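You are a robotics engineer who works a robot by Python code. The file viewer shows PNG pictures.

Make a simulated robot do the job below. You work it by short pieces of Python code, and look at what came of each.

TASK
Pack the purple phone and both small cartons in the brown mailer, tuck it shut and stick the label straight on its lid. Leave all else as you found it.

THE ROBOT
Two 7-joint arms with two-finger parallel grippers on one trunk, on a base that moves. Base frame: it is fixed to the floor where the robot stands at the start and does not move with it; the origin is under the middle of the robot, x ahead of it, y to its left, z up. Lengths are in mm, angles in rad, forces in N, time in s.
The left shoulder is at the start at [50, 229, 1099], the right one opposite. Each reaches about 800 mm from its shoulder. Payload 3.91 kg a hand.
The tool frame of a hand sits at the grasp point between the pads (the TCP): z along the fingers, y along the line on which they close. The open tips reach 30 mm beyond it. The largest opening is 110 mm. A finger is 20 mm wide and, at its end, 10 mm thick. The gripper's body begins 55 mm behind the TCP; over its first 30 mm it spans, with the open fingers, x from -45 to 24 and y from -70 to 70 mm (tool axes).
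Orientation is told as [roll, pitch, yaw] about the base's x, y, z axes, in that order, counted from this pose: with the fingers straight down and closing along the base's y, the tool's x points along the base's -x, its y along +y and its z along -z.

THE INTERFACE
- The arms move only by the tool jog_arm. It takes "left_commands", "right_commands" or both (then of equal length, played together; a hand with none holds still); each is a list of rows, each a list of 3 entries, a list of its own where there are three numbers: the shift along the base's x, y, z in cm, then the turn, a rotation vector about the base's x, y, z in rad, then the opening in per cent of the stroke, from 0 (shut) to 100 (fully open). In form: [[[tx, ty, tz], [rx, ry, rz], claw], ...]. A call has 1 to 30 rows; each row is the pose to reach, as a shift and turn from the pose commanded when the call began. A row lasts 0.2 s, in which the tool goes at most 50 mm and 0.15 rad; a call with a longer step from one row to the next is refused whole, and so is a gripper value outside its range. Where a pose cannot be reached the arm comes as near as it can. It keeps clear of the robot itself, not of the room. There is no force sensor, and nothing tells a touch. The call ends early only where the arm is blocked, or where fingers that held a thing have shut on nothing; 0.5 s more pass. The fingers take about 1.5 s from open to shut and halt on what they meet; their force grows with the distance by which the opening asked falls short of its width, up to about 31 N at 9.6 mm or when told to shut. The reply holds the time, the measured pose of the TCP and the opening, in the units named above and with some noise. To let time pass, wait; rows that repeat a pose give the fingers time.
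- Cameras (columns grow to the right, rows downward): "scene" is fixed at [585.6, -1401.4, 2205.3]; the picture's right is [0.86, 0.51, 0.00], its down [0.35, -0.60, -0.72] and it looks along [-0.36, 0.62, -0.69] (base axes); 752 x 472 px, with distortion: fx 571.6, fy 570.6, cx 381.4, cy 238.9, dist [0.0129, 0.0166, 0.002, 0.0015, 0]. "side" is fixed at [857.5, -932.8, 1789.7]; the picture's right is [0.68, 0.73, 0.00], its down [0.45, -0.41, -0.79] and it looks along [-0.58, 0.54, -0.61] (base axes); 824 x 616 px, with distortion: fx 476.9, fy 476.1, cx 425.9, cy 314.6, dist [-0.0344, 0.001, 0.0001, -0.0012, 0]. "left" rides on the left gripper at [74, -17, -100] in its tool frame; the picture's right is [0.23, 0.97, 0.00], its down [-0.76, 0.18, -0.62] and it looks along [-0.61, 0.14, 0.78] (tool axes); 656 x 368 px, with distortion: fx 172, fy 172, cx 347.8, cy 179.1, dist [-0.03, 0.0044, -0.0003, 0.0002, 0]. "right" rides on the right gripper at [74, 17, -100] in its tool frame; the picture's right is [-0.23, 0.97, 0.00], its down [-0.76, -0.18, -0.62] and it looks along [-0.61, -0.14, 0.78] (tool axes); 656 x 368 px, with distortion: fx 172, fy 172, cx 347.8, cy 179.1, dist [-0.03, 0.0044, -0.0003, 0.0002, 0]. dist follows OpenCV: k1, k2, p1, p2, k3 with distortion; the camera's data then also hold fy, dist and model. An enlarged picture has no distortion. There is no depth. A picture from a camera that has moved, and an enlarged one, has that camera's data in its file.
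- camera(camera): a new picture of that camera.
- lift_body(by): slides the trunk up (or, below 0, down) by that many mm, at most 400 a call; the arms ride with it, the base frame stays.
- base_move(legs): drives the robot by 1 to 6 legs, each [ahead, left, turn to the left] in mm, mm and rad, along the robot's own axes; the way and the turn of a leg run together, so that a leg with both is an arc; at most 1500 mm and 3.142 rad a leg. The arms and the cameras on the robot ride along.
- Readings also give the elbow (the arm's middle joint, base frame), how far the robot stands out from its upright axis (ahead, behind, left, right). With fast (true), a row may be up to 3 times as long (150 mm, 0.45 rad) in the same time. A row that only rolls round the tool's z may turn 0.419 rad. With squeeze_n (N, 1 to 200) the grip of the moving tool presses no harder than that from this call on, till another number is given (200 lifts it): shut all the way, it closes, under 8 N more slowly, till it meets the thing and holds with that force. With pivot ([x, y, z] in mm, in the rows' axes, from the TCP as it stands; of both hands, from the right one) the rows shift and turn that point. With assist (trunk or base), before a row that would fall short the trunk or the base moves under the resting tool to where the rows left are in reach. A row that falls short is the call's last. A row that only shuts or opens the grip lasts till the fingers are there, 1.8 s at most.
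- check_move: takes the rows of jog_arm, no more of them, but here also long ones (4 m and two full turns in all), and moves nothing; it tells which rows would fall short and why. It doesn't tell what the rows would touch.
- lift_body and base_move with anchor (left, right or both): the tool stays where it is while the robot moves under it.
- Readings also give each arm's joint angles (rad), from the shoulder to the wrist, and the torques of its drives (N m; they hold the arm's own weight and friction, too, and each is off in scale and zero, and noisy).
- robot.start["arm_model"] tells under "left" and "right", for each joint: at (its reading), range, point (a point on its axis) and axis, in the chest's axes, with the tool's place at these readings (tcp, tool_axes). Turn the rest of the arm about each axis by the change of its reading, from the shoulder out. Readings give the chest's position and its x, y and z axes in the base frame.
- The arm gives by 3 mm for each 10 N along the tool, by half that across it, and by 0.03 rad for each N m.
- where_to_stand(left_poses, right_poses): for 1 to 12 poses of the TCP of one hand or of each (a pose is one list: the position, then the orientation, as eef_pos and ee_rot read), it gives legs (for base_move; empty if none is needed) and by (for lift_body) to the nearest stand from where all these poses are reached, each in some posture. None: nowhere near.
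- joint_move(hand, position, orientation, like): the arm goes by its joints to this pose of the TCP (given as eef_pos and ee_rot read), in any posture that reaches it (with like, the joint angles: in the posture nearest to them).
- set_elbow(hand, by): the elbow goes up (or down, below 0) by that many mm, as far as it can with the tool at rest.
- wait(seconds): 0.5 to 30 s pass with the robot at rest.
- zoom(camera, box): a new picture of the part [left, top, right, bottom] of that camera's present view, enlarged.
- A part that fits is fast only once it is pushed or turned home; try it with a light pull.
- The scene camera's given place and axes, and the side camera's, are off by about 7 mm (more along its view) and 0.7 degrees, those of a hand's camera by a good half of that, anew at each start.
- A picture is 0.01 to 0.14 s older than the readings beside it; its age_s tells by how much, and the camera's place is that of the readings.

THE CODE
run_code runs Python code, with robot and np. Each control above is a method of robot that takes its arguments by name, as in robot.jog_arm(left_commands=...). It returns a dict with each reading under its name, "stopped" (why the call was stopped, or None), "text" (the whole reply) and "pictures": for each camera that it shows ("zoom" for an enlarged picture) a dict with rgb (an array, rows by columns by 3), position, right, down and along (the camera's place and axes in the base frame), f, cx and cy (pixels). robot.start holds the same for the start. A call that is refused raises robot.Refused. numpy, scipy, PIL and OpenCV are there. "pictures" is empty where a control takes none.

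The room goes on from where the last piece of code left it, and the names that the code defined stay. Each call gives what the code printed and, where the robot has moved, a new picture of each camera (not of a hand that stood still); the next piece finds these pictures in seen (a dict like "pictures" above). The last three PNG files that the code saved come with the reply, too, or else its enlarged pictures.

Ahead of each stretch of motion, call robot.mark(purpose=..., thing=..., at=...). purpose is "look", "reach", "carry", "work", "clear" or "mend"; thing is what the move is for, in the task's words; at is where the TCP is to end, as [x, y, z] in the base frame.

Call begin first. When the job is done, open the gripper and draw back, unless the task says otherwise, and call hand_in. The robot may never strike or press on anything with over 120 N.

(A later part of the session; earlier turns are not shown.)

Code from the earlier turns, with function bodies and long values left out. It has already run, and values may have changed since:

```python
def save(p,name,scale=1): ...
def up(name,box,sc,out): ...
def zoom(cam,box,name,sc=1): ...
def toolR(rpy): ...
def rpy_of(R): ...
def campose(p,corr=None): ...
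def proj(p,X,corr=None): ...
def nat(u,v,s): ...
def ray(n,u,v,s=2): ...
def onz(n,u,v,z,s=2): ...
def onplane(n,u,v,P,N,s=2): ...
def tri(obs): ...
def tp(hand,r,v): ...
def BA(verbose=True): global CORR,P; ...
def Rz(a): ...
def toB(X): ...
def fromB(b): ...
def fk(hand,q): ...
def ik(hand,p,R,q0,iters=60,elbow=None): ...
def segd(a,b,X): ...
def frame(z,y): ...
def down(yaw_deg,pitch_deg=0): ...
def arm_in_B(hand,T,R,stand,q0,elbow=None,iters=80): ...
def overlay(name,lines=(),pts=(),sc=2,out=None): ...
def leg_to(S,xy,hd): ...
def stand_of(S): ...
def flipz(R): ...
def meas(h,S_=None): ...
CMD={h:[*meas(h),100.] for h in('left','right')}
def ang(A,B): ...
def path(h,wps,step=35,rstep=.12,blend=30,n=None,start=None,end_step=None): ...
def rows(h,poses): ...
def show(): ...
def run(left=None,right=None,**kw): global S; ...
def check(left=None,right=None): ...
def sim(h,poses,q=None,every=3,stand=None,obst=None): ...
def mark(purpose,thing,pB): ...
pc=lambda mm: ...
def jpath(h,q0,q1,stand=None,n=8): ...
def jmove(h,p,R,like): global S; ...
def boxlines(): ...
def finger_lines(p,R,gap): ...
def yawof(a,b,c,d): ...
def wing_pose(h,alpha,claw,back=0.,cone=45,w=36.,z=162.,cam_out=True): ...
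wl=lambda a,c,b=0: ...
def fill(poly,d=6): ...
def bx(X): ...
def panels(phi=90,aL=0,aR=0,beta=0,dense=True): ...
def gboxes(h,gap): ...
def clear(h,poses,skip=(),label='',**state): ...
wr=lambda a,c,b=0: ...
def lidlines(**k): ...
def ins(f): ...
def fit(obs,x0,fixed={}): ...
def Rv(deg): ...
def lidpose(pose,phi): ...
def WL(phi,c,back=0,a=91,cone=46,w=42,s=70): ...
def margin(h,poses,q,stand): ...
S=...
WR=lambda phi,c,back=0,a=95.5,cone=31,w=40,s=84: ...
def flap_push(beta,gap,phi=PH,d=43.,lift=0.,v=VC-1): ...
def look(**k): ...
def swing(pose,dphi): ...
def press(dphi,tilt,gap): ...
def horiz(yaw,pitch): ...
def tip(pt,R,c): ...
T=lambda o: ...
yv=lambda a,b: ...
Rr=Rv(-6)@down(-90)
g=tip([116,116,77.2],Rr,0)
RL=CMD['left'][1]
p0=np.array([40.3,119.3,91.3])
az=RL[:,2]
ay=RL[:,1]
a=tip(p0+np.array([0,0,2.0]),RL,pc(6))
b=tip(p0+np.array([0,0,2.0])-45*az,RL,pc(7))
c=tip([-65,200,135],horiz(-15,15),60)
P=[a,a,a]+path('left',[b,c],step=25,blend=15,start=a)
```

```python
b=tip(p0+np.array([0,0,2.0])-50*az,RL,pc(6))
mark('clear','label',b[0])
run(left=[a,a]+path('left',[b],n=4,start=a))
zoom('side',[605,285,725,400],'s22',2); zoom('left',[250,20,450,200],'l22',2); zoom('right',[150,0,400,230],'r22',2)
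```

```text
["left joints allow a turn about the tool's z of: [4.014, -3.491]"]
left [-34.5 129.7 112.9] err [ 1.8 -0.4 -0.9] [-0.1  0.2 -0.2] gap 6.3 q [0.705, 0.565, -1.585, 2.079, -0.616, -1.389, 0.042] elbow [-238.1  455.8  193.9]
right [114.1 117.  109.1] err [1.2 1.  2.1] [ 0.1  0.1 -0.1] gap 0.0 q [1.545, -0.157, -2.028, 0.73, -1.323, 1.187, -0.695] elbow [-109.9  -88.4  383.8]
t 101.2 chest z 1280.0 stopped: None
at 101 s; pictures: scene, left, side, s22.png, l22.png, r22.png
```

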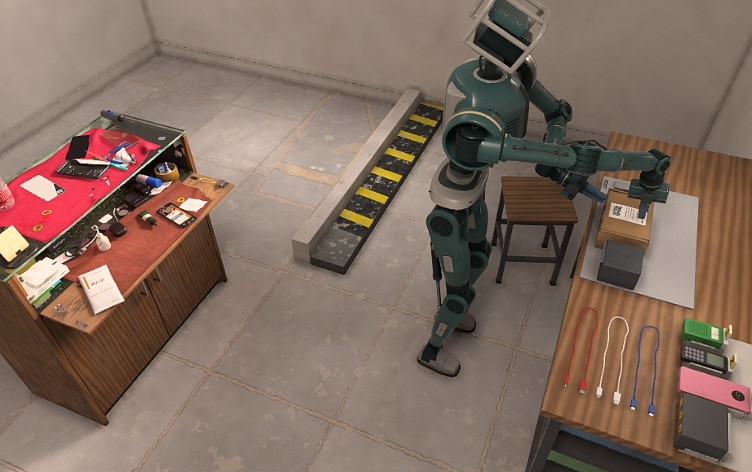

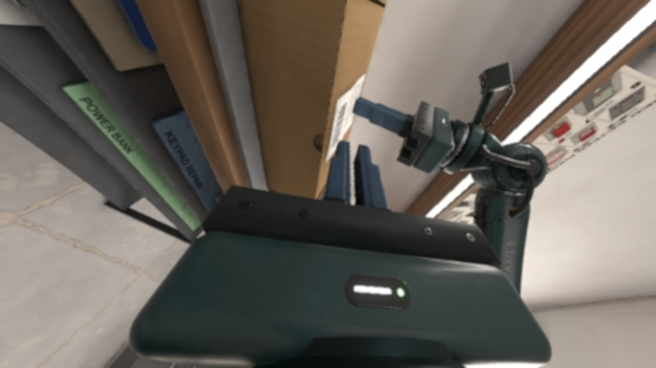

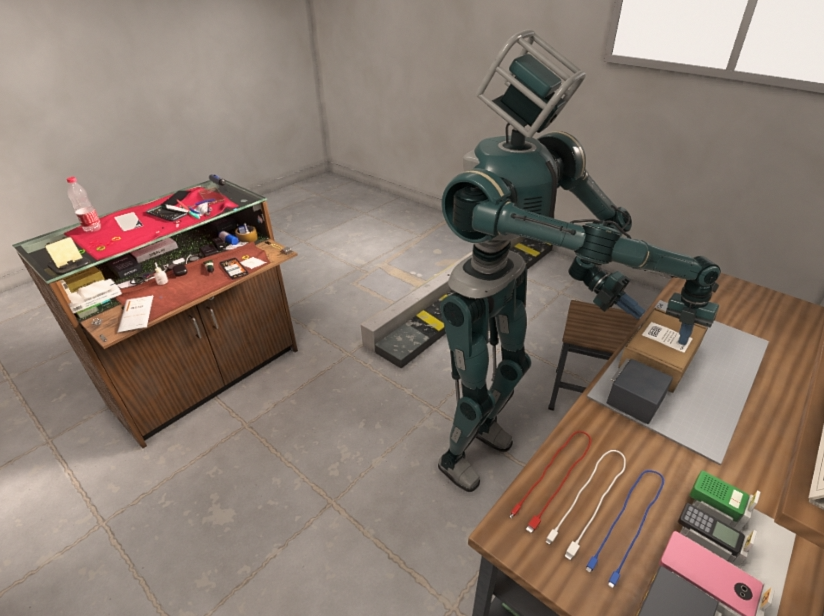

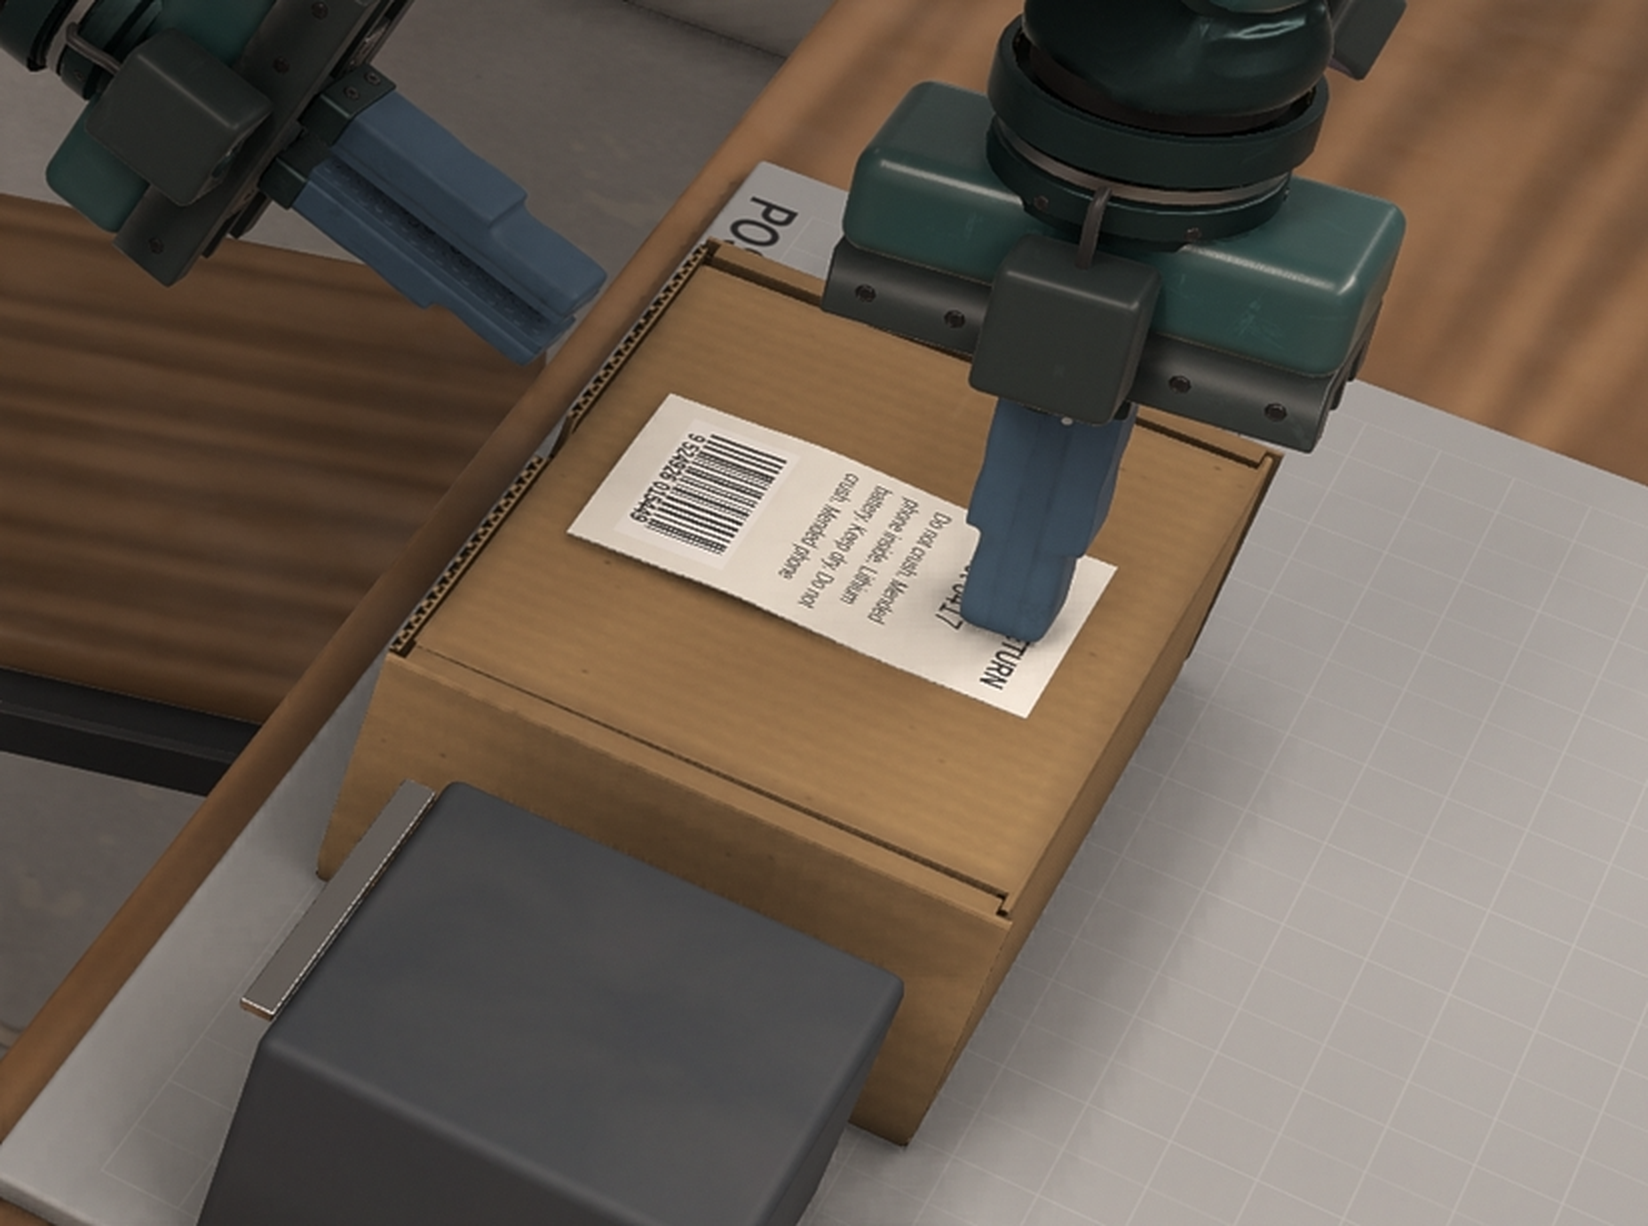

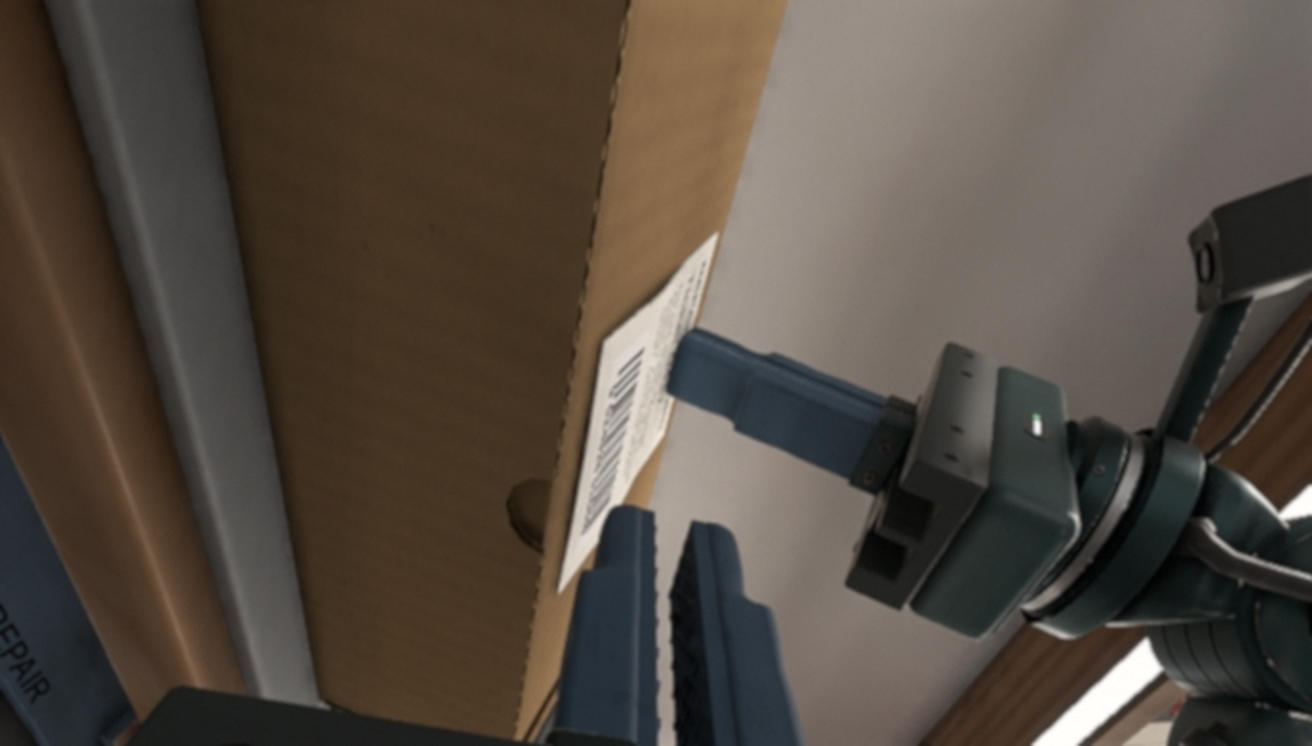

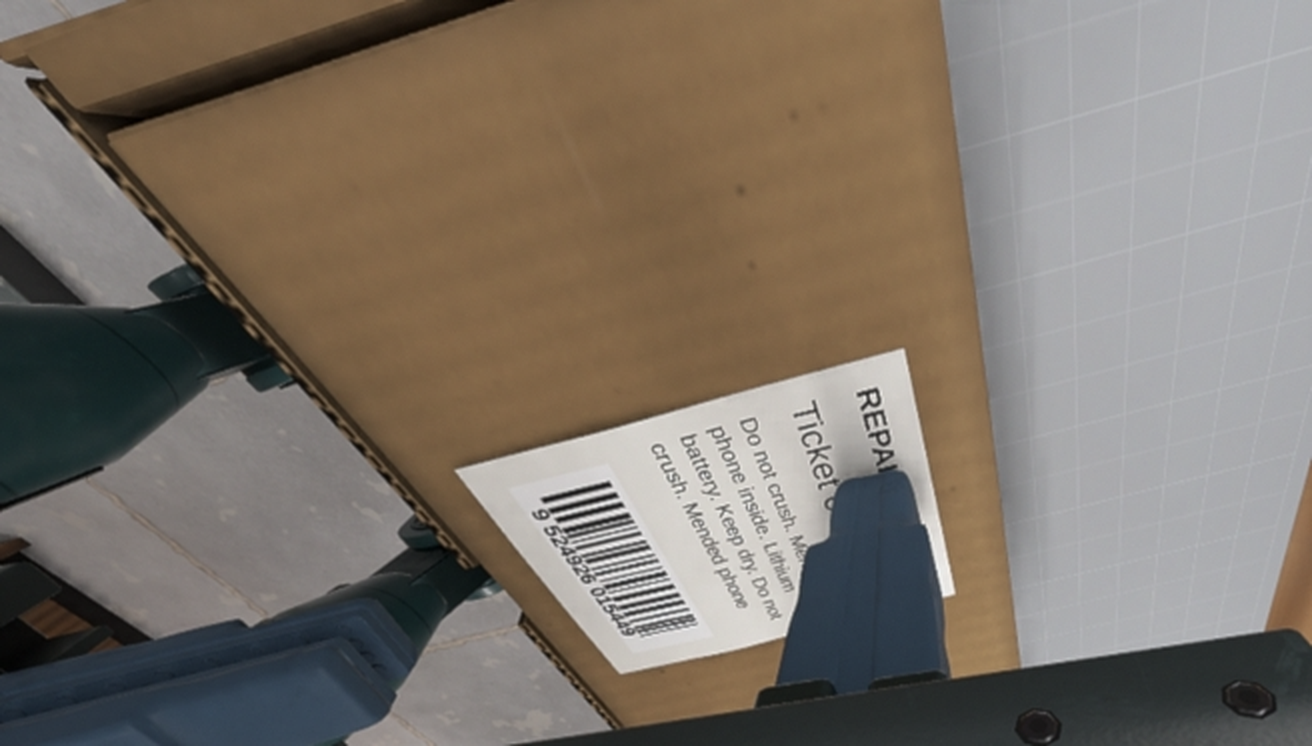

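```python
c=tip([-85,190,125],horiz(-15,15),70)
PL=path('left',[c],n=6)
g=tip([77,116,76.9],Rr,0)
PR=[tip([115,116,85],Rr,0),tip([100,116,89],Rr,0),tip([81,116,88],Rr,0),tip([77,116,83],Rr,0),tip([77,116,79],Rr,0),g]
check(left=PL,right=PR)
mark('work','label',g[0])
run(left=PL,right=PR)
print(meas('right')[0]+30*meas('right')[1][:,2])
zoom('side',[605,285,725,400],'s23',2); zoom('left',[280,40,420,180],'l23',2); zoom('right',[150,0,400,230],'r23',2)
```

```text
every row is in reach
["left joints allow a turn about the tool's z of: [3.665, -4.189]", "right joints allow a turn about the tool's z of: [3.665, -2.443]"]
left [-111.9  196.1  133.5] err [ 1.1 -1.7  1. ] [-0.1 -0.  -0. ] gap 76.9 q [0.635, 0.929, -1.698, 2.393, -0.81, -1.279, 0.138] elbow [-298.1  540.8  236.3]
right [ 76.  116.9 107.2] err [2.1 0.9 0.5] [ 0.1  0.1 -0.1] gap 0.0 q [1.623, -0.075, -2.082, 1.028, -1.337, 1.114, -0.501] elbow [-104.  -110.   408.5]
t 102.9 chest z 1280.8 stopped: None
[ 79.1 116.9  77.4]
at 103 s; pictures: scene, right, left, side, s23.png, l23.png, r23.png
```

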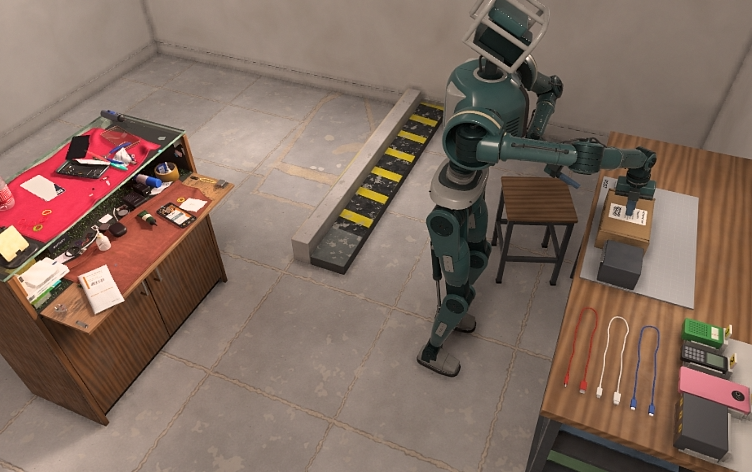

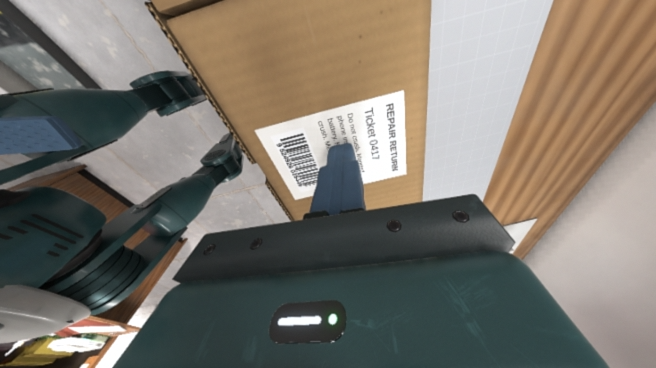

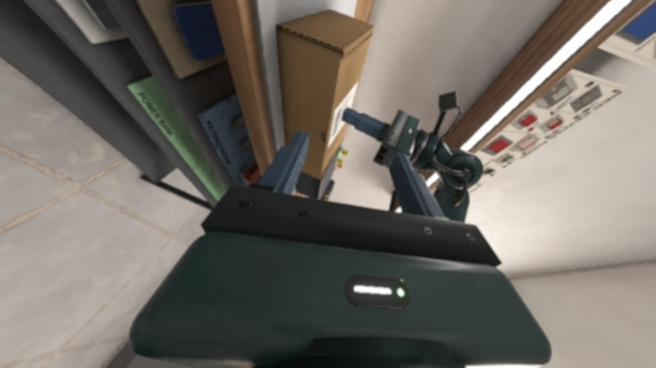

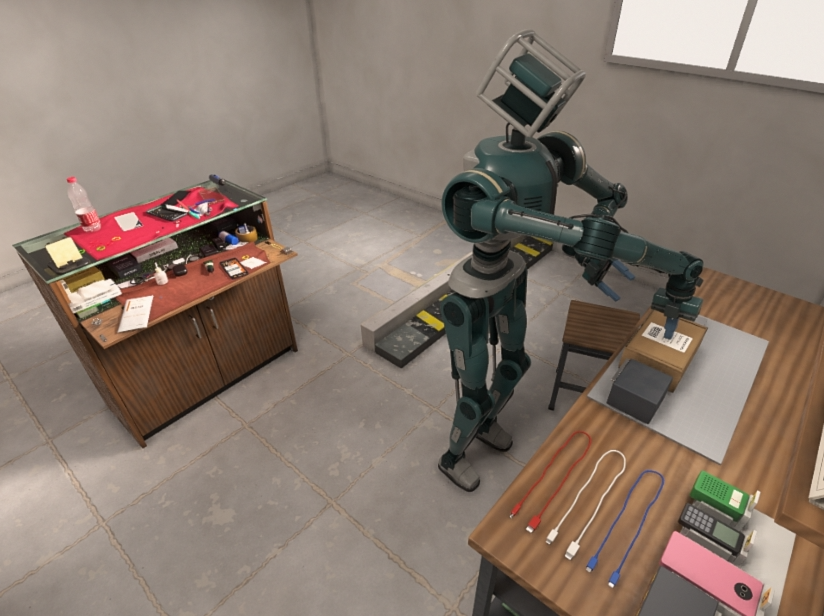

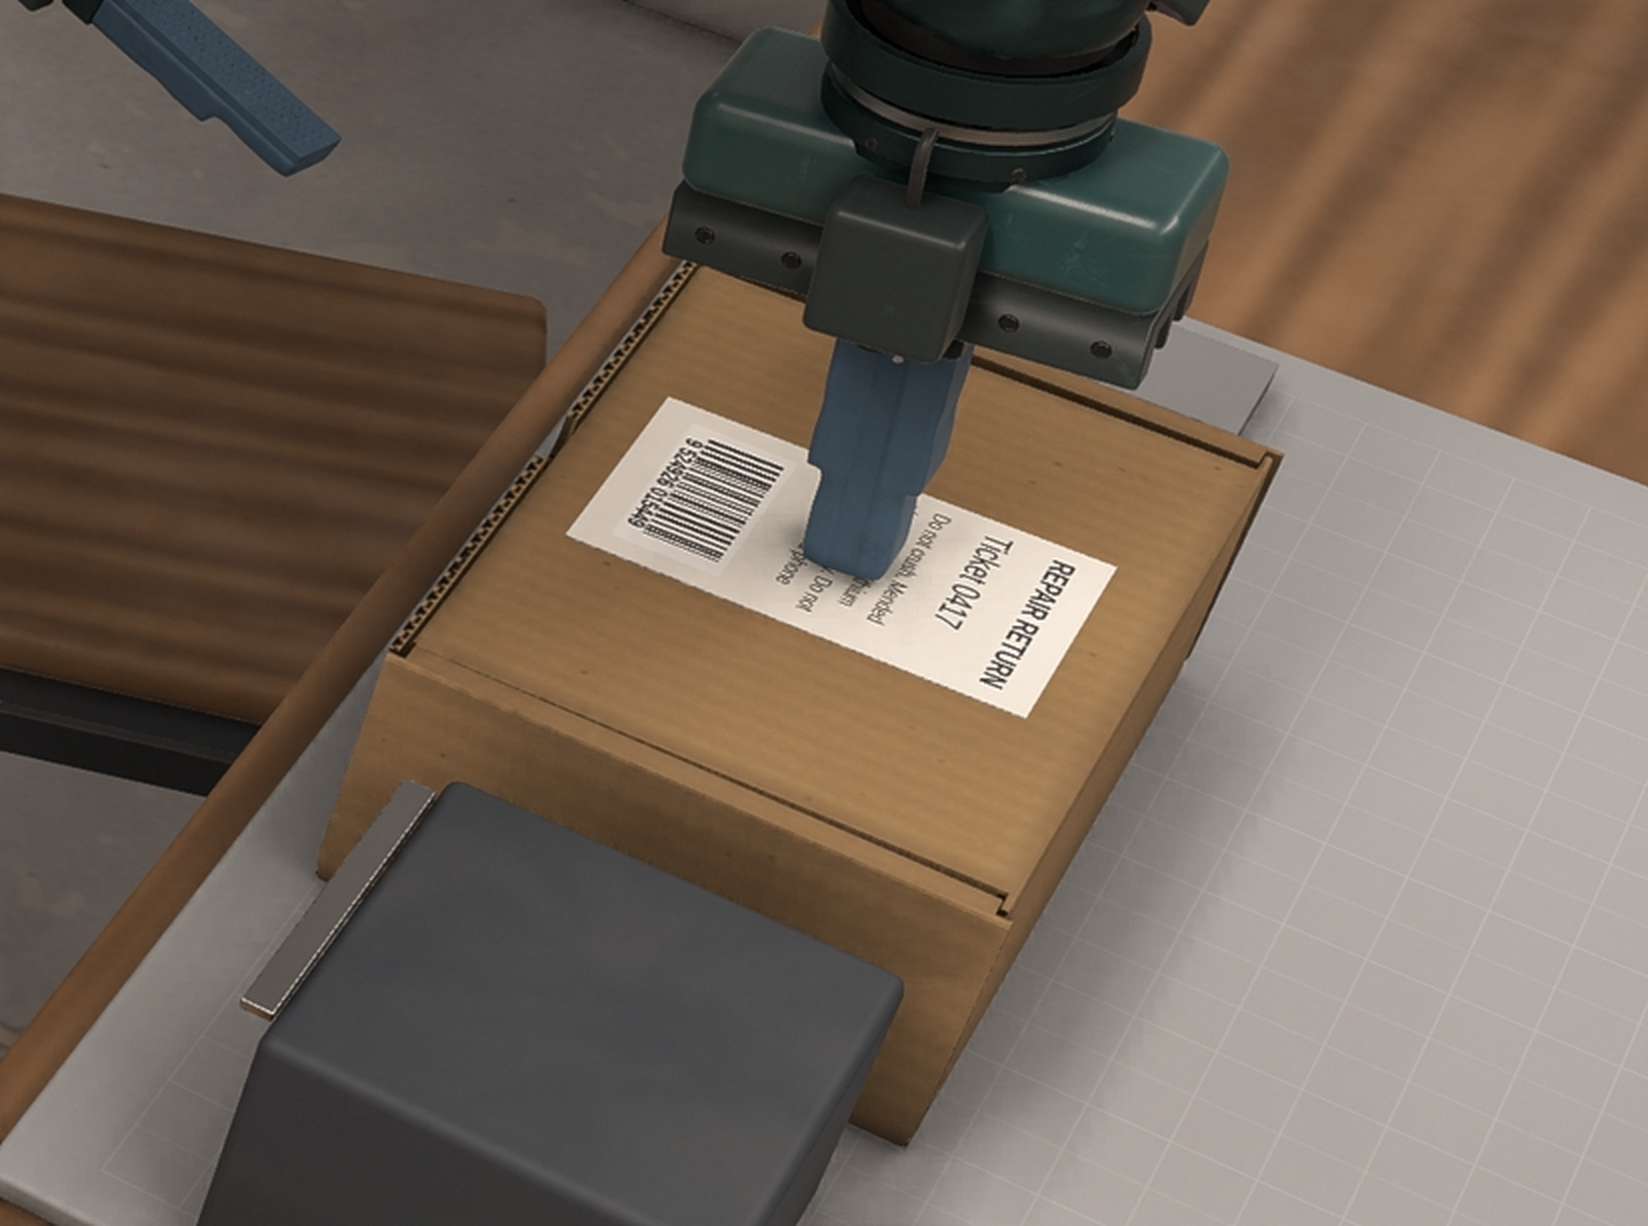

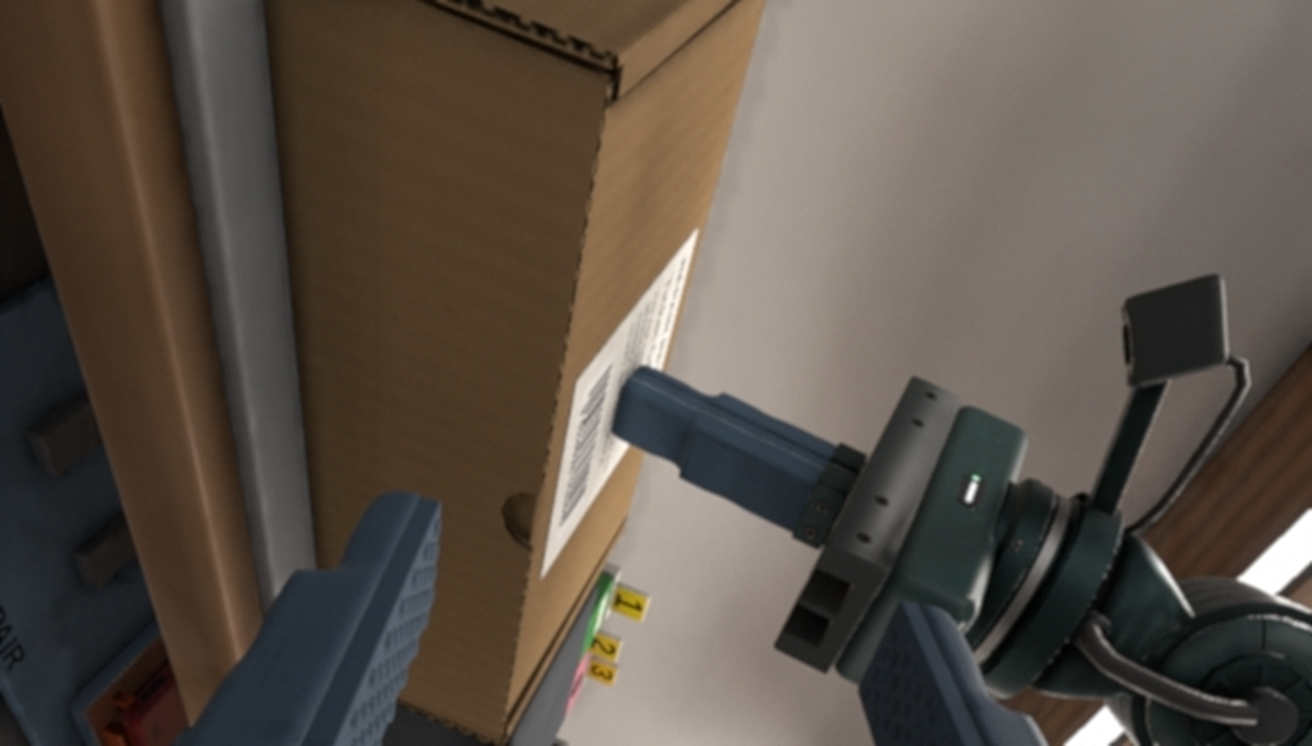

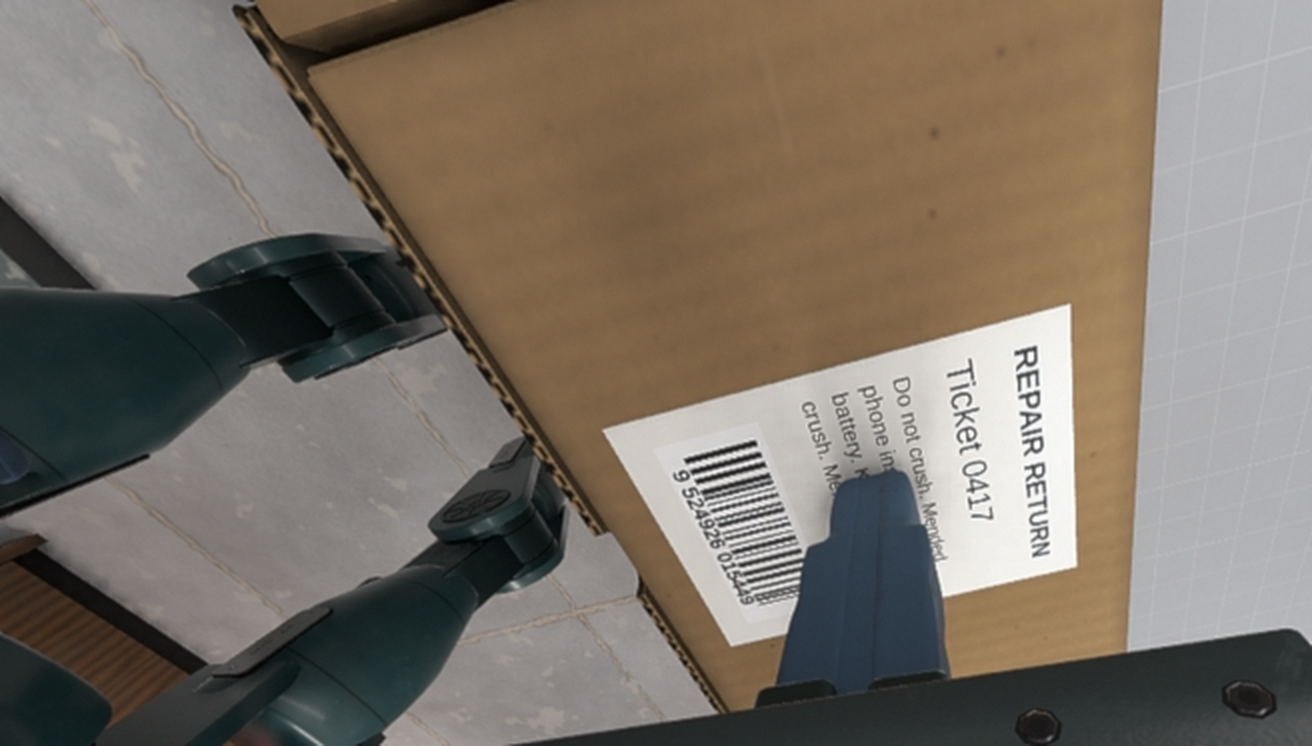

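```python
Smid=S; print(S['right_joint torques'])
g=tip([40,116,76.1],Rr,0)
PR=[tip([76,116,84],Rr,0),tip([61,116,87],Rr,0),tip([43,116,86],Rr,0),tip([40,116,81],Rr,0),tip([40,116,77.5],Rr,0),g]
mark('work','label',g[0])
run(right=PR); Snear=S
print(meas('right')[0]+30*meas('right')[1][:,2]);print(S['right_joint torques'])
zoom('side',[605,285,725,400],'s24',2); zoom('left',[280,40,420,180],'l24',2); zoom('right',[200,0,480,230],'r24',2)
```

```text
[13.48, -1.65, 3.4, -0.95, -0.01, -0.08, -0.02]
["right joints allow a turn about the tool's z of: [3.491, -2.618]"]
left [-112.6  196.8  133.7] err [ 0.4 -1.   1.2] [-0.1 -0.   0.1] gap 76.9 q [0.634, 0.932, -1.698, 2.393, -0.812, -1.279, 0.138] elbow [-299.3  541.5  240.8]
right [ 38.2 117.2 107.2] err [1.3 1.2 1.3] [ 0.1  0.1 -0.1] gap 0.0 q [1.674, -0.028, -2.101, 1.239, -1.382, 1.072, -0.344] elbow [-104.9 -129.4  422.8]
t 104.1 chest z 1280.8 stopped: None
[ 41.3 117.2  77.4]
[13.47, -2.12, 3.87, -1.48, -0.24, -0.23, 0.03]
at 104 s; pictures: scene, right, side, s24.png, l24.png, r24.png
```

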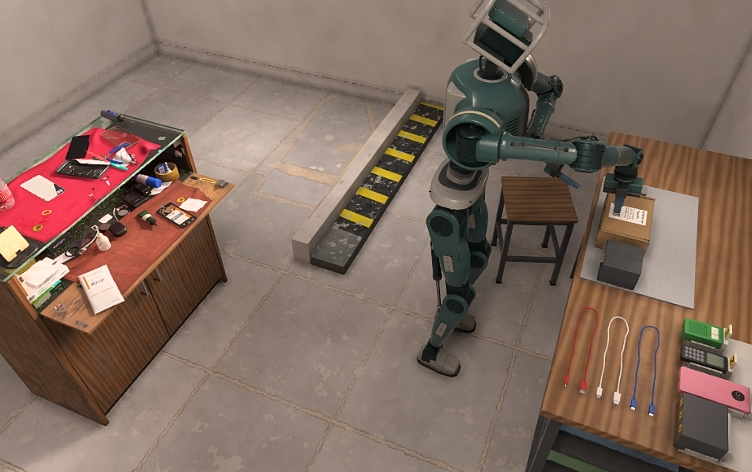

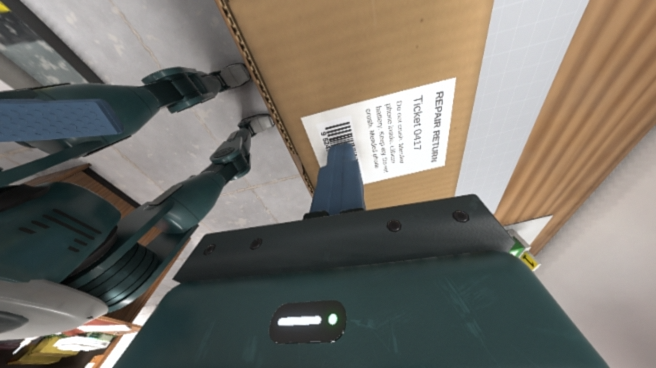

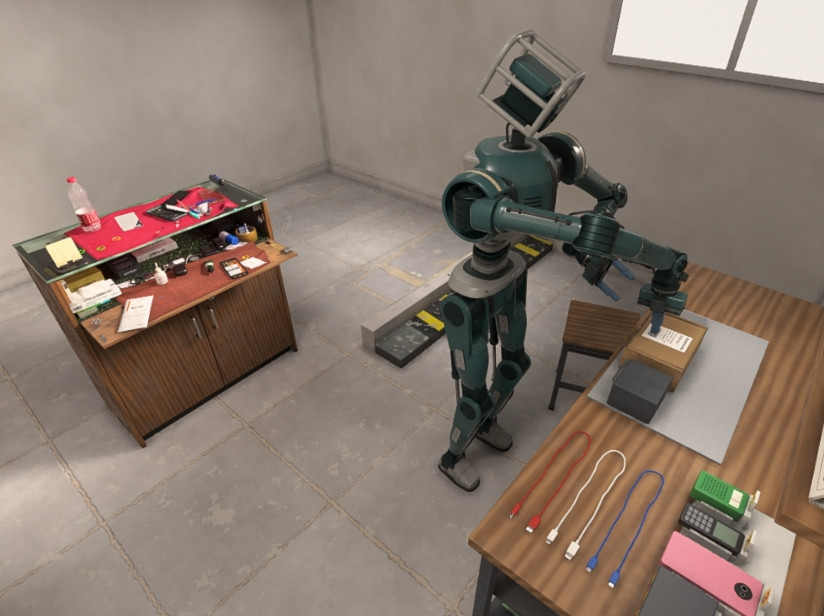

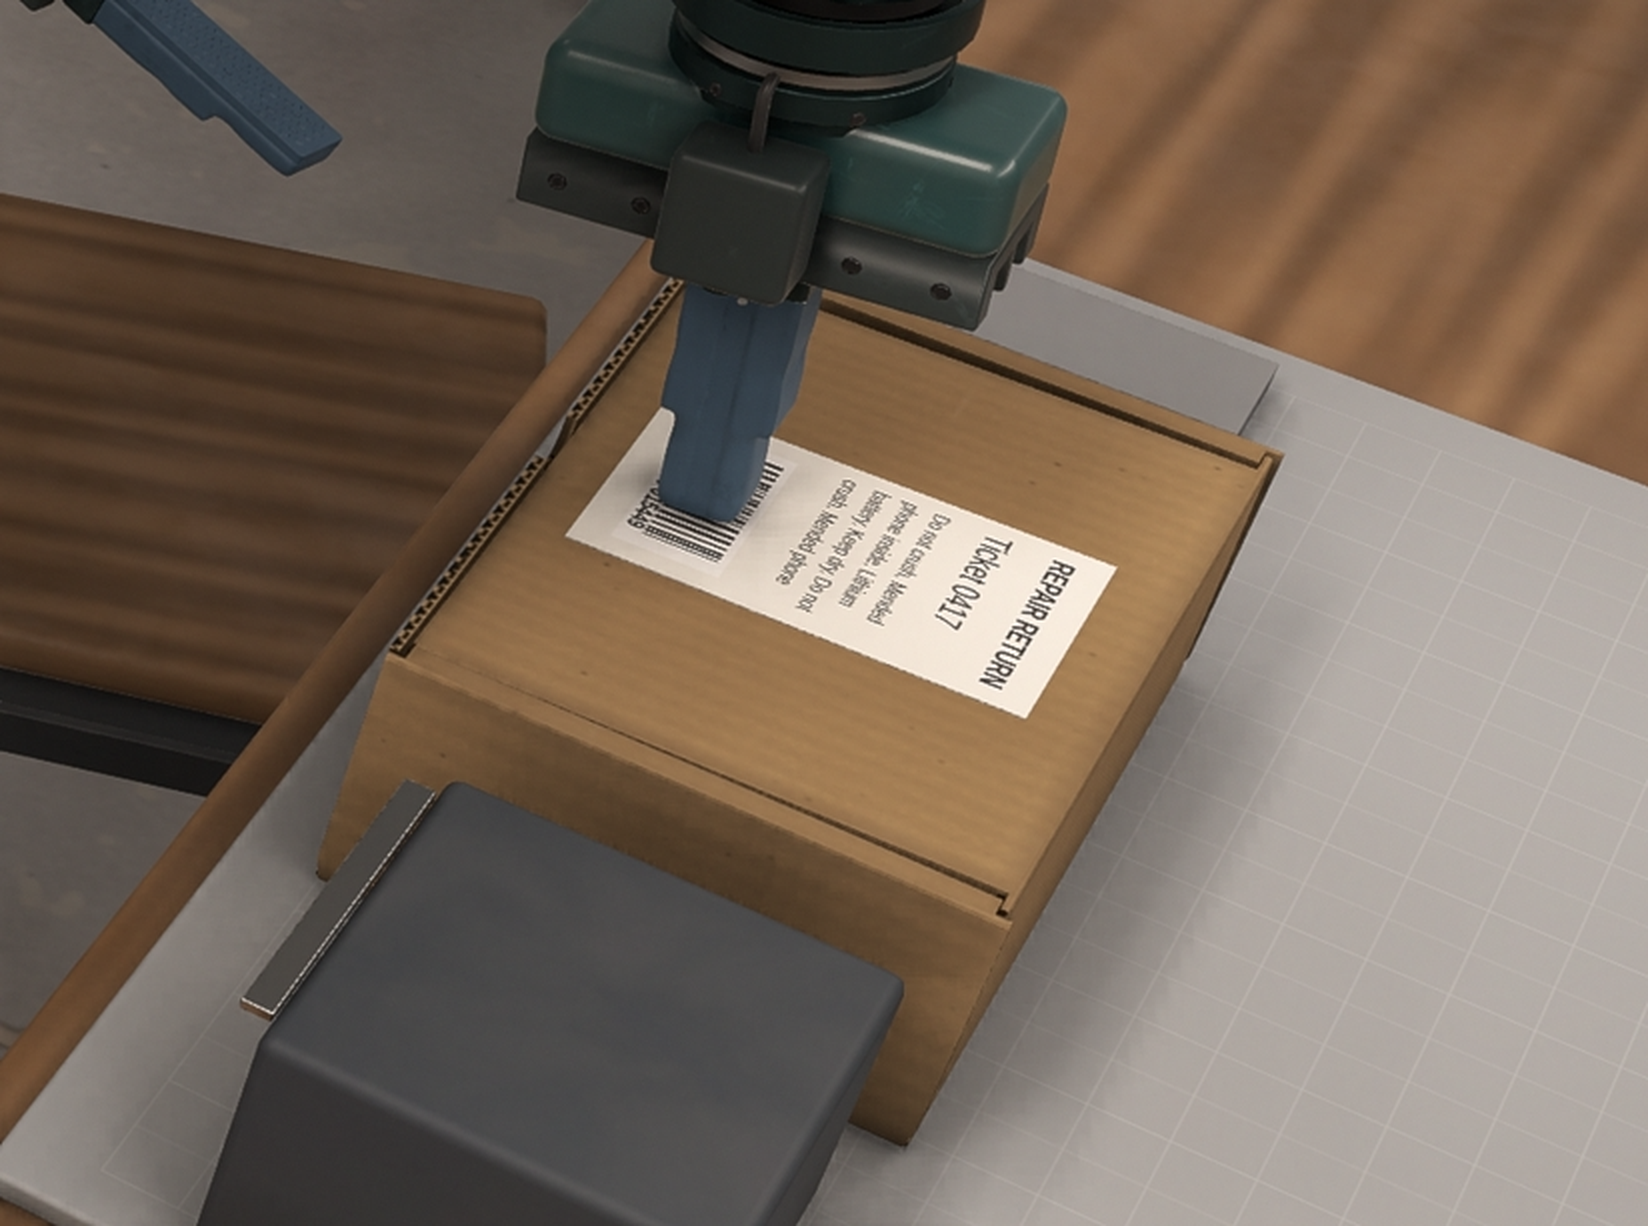

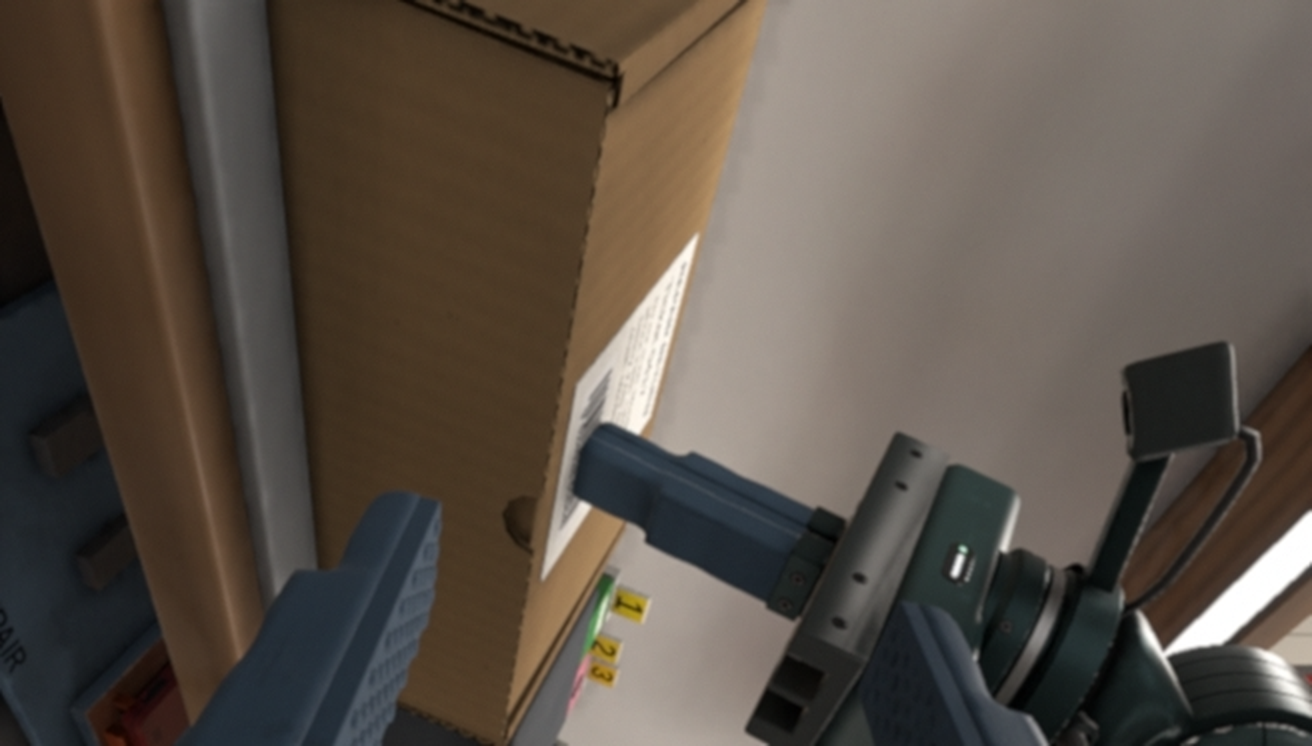

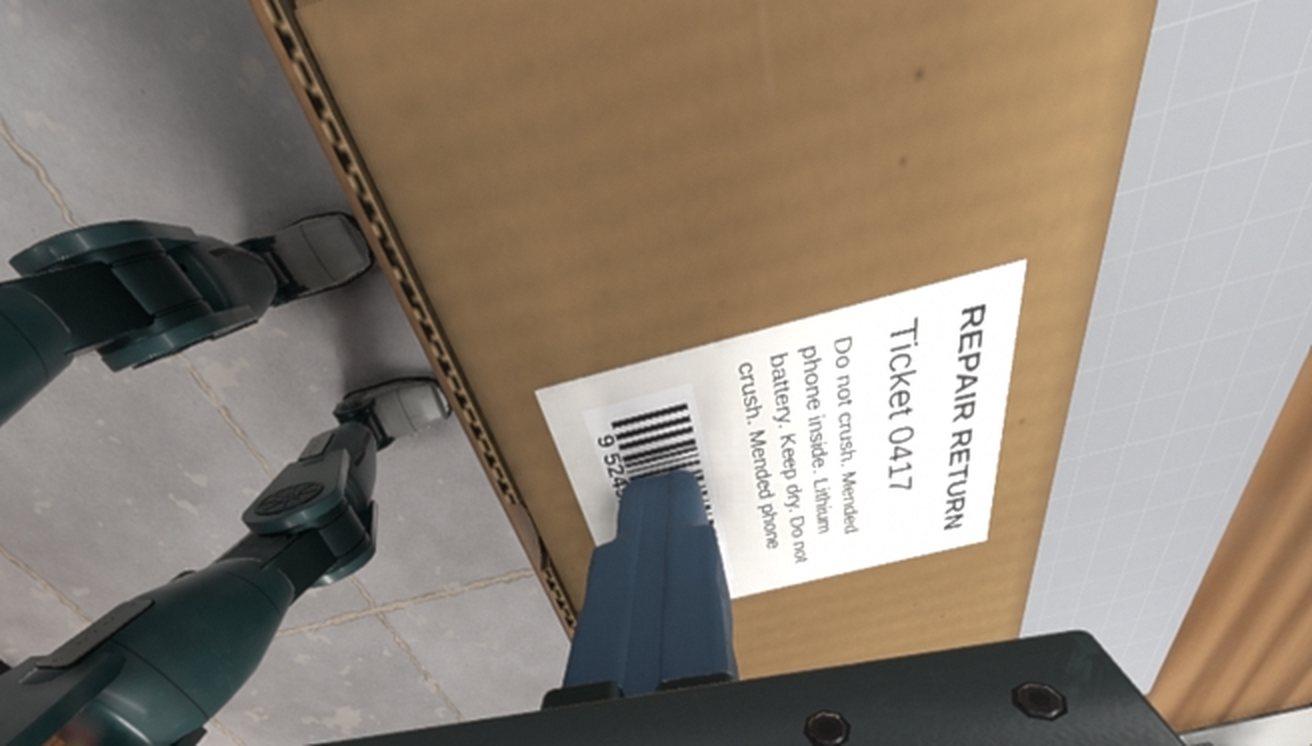

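```python
g=tip([40,116,75.0],Rr,0)
mark('work','label',g[0])
run(right=[g]); Snear2=S
print(meas('right')[0]+30*meas('right')[1][:,2]);print(S['right_joint torques'])
zoom('side',[605,285,725,400],'s25',2)
```

```text
["right joints allow a turn about the tool's z of: [3.491, -2.618]"]
left [-112.5  196.8  133.6] err [ 0.5 -1.   1.1] [-0.1 -0.   0.1] gap 76.9 q [0.634, 0.932, -1.698, 2.393, -0.812, -1.279, 0.138] elbow [-299.3  541.5  240.8]
right [ 38.4 115.7 105.4] err [ 1.5 -0.3  0.6] [ 0.2 -0.  -0.1] gap 0.0 q [1.672, -0.028, -2.103, 1.241, -1.386, 1.066, -0.34] elbow [-102.3 -127.5  424.8]
t 104.6 chest z 1280.8 stopped: None
[ 41.6 115.7  75.6]
[12.71, -1.96, 3.4, -0.61, 0.14, 0.12, 0.02]
at 105 s; pictures: scene, side, s25.png
```

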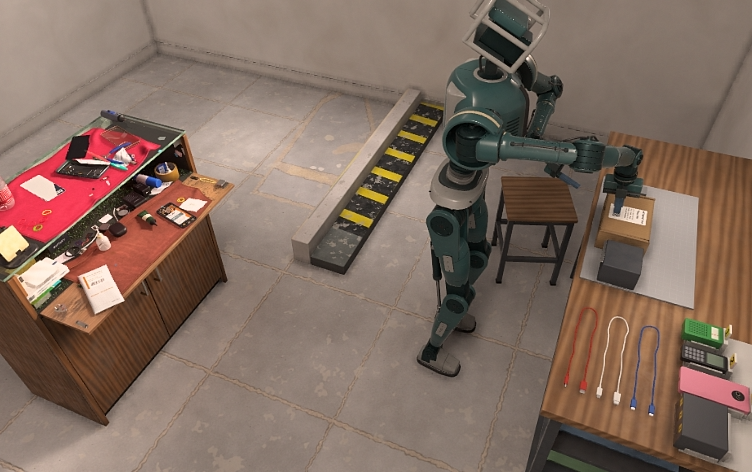

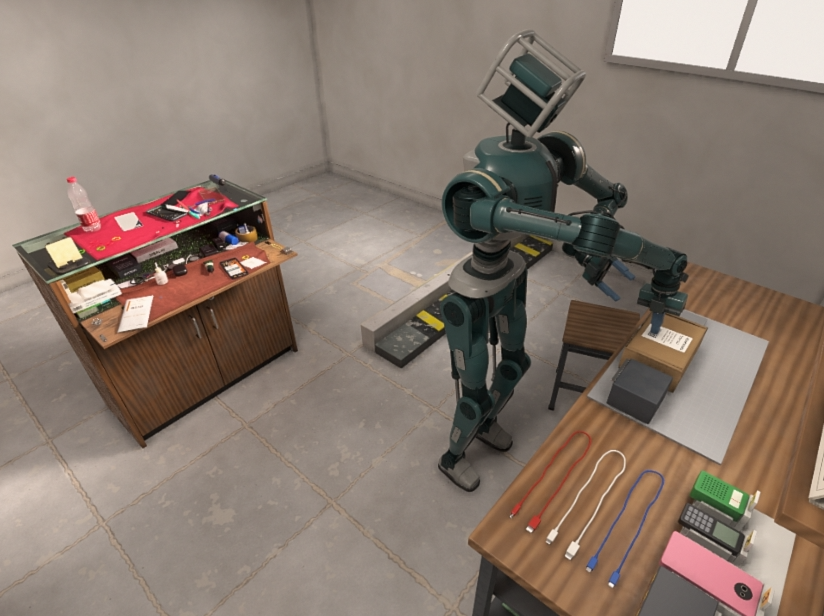

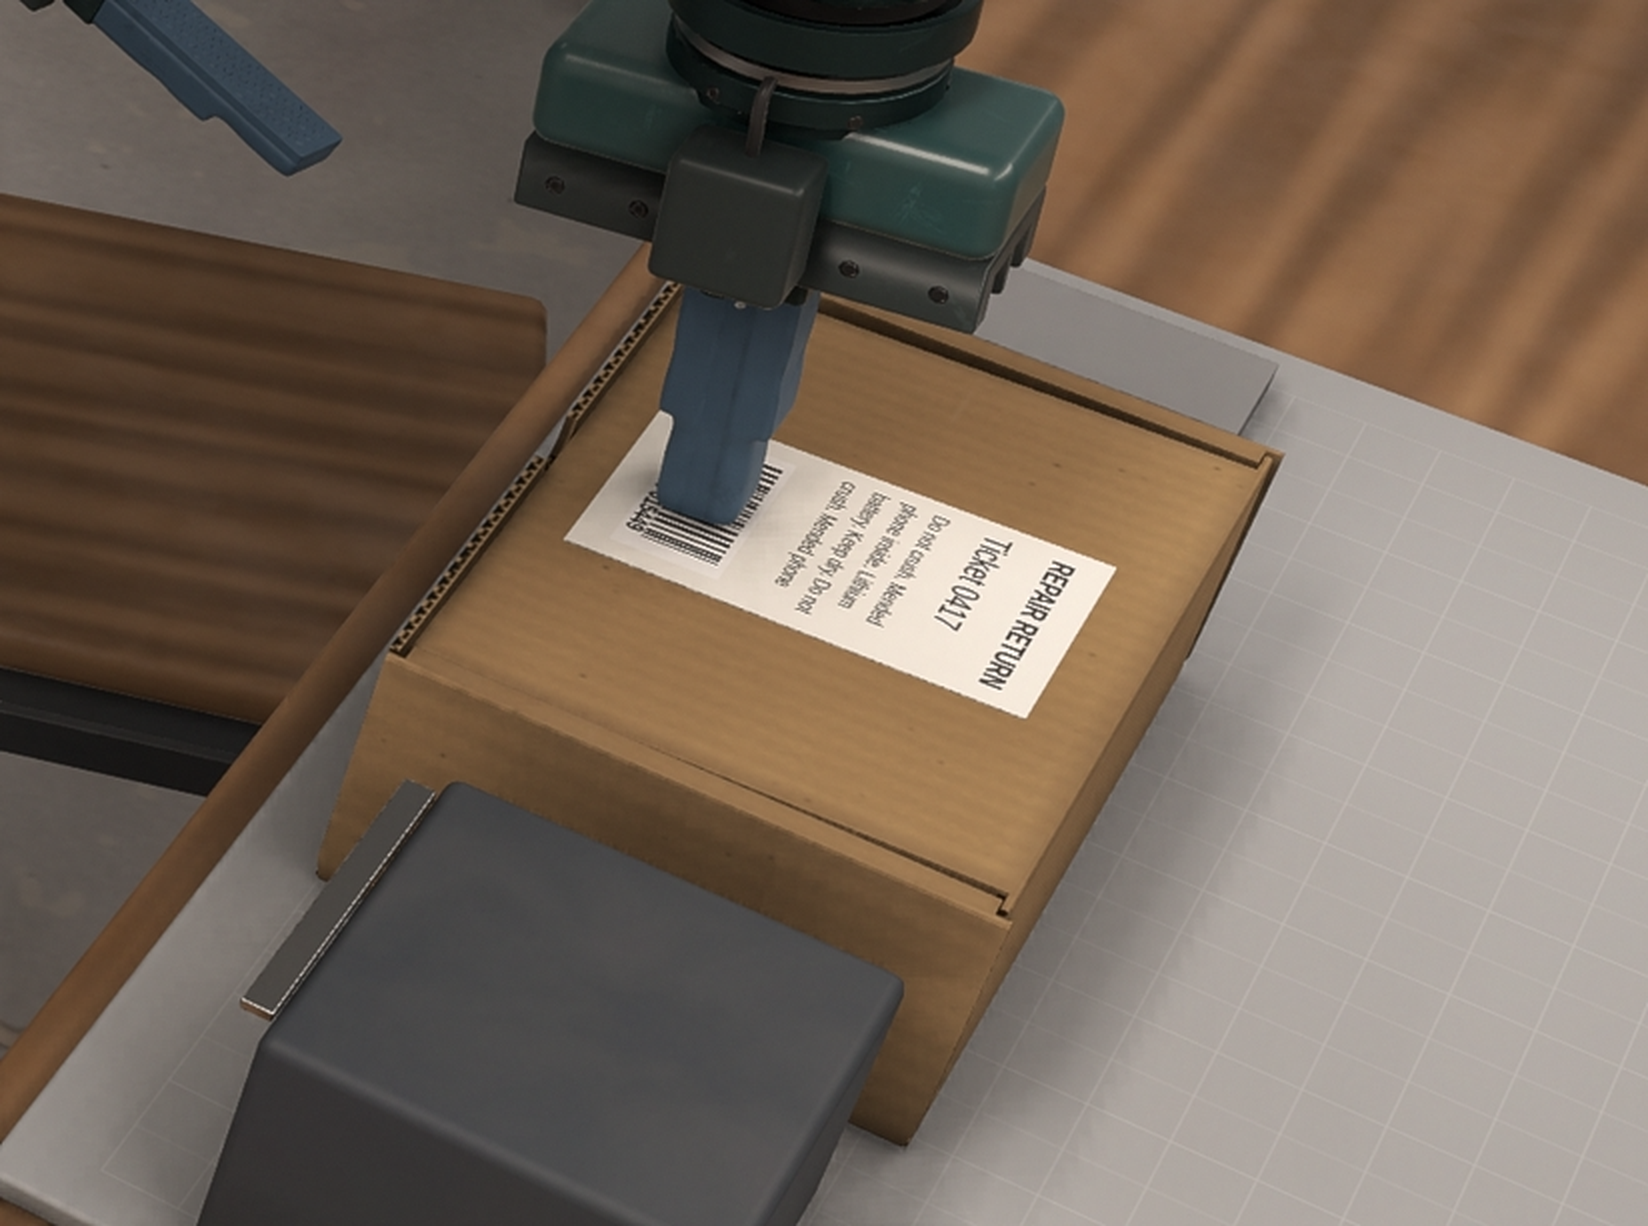

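```python
g=tip([35,105,160],Rr,70)
PR=path('right',[tip([40,116,95],Rr,0),g],step=30,blend=10)
mark('clear','label',g[0])
run(right=PR); Sfree=S
print(S['right_joint torques'])
zoom('side',[615,300,715,395],'s26',2); zoom('left',[300,50,400,180],'l26',2); zoom('right',[200,0,480,230],'r26',2)
```

```text
["right joints allow a turn about the tool's z of: [3.665, -2.618]"]
left [-112.5  196.7  133.8] err [ 0.5 -1.1  1.3] [-0.1 -0.   0.1] gap 76.9 q [0.635, 0.932, -1.698, 2.395, -0.81, -1.279, 0.138] elbow [-298.   540.1  239.9]
right [ 33.9 105.9 190.3] err [2.1 0.9 0.5] [ 0.1  0.3 -0.1] gap 77.4 q [1.843, 0.051, -2.032, 1.358, -1.288, 1.175, -0.354] elbow [-108.7 -149.9  476.4]
t 105.9 chest z 1280.3 stopped: None
[14.44, -1.06, 4.93, -2.11, -0.06, 0.05, -0.05]
at 106 s; pictures: scene, right, side, s26.png, l26.png, r26.png
```

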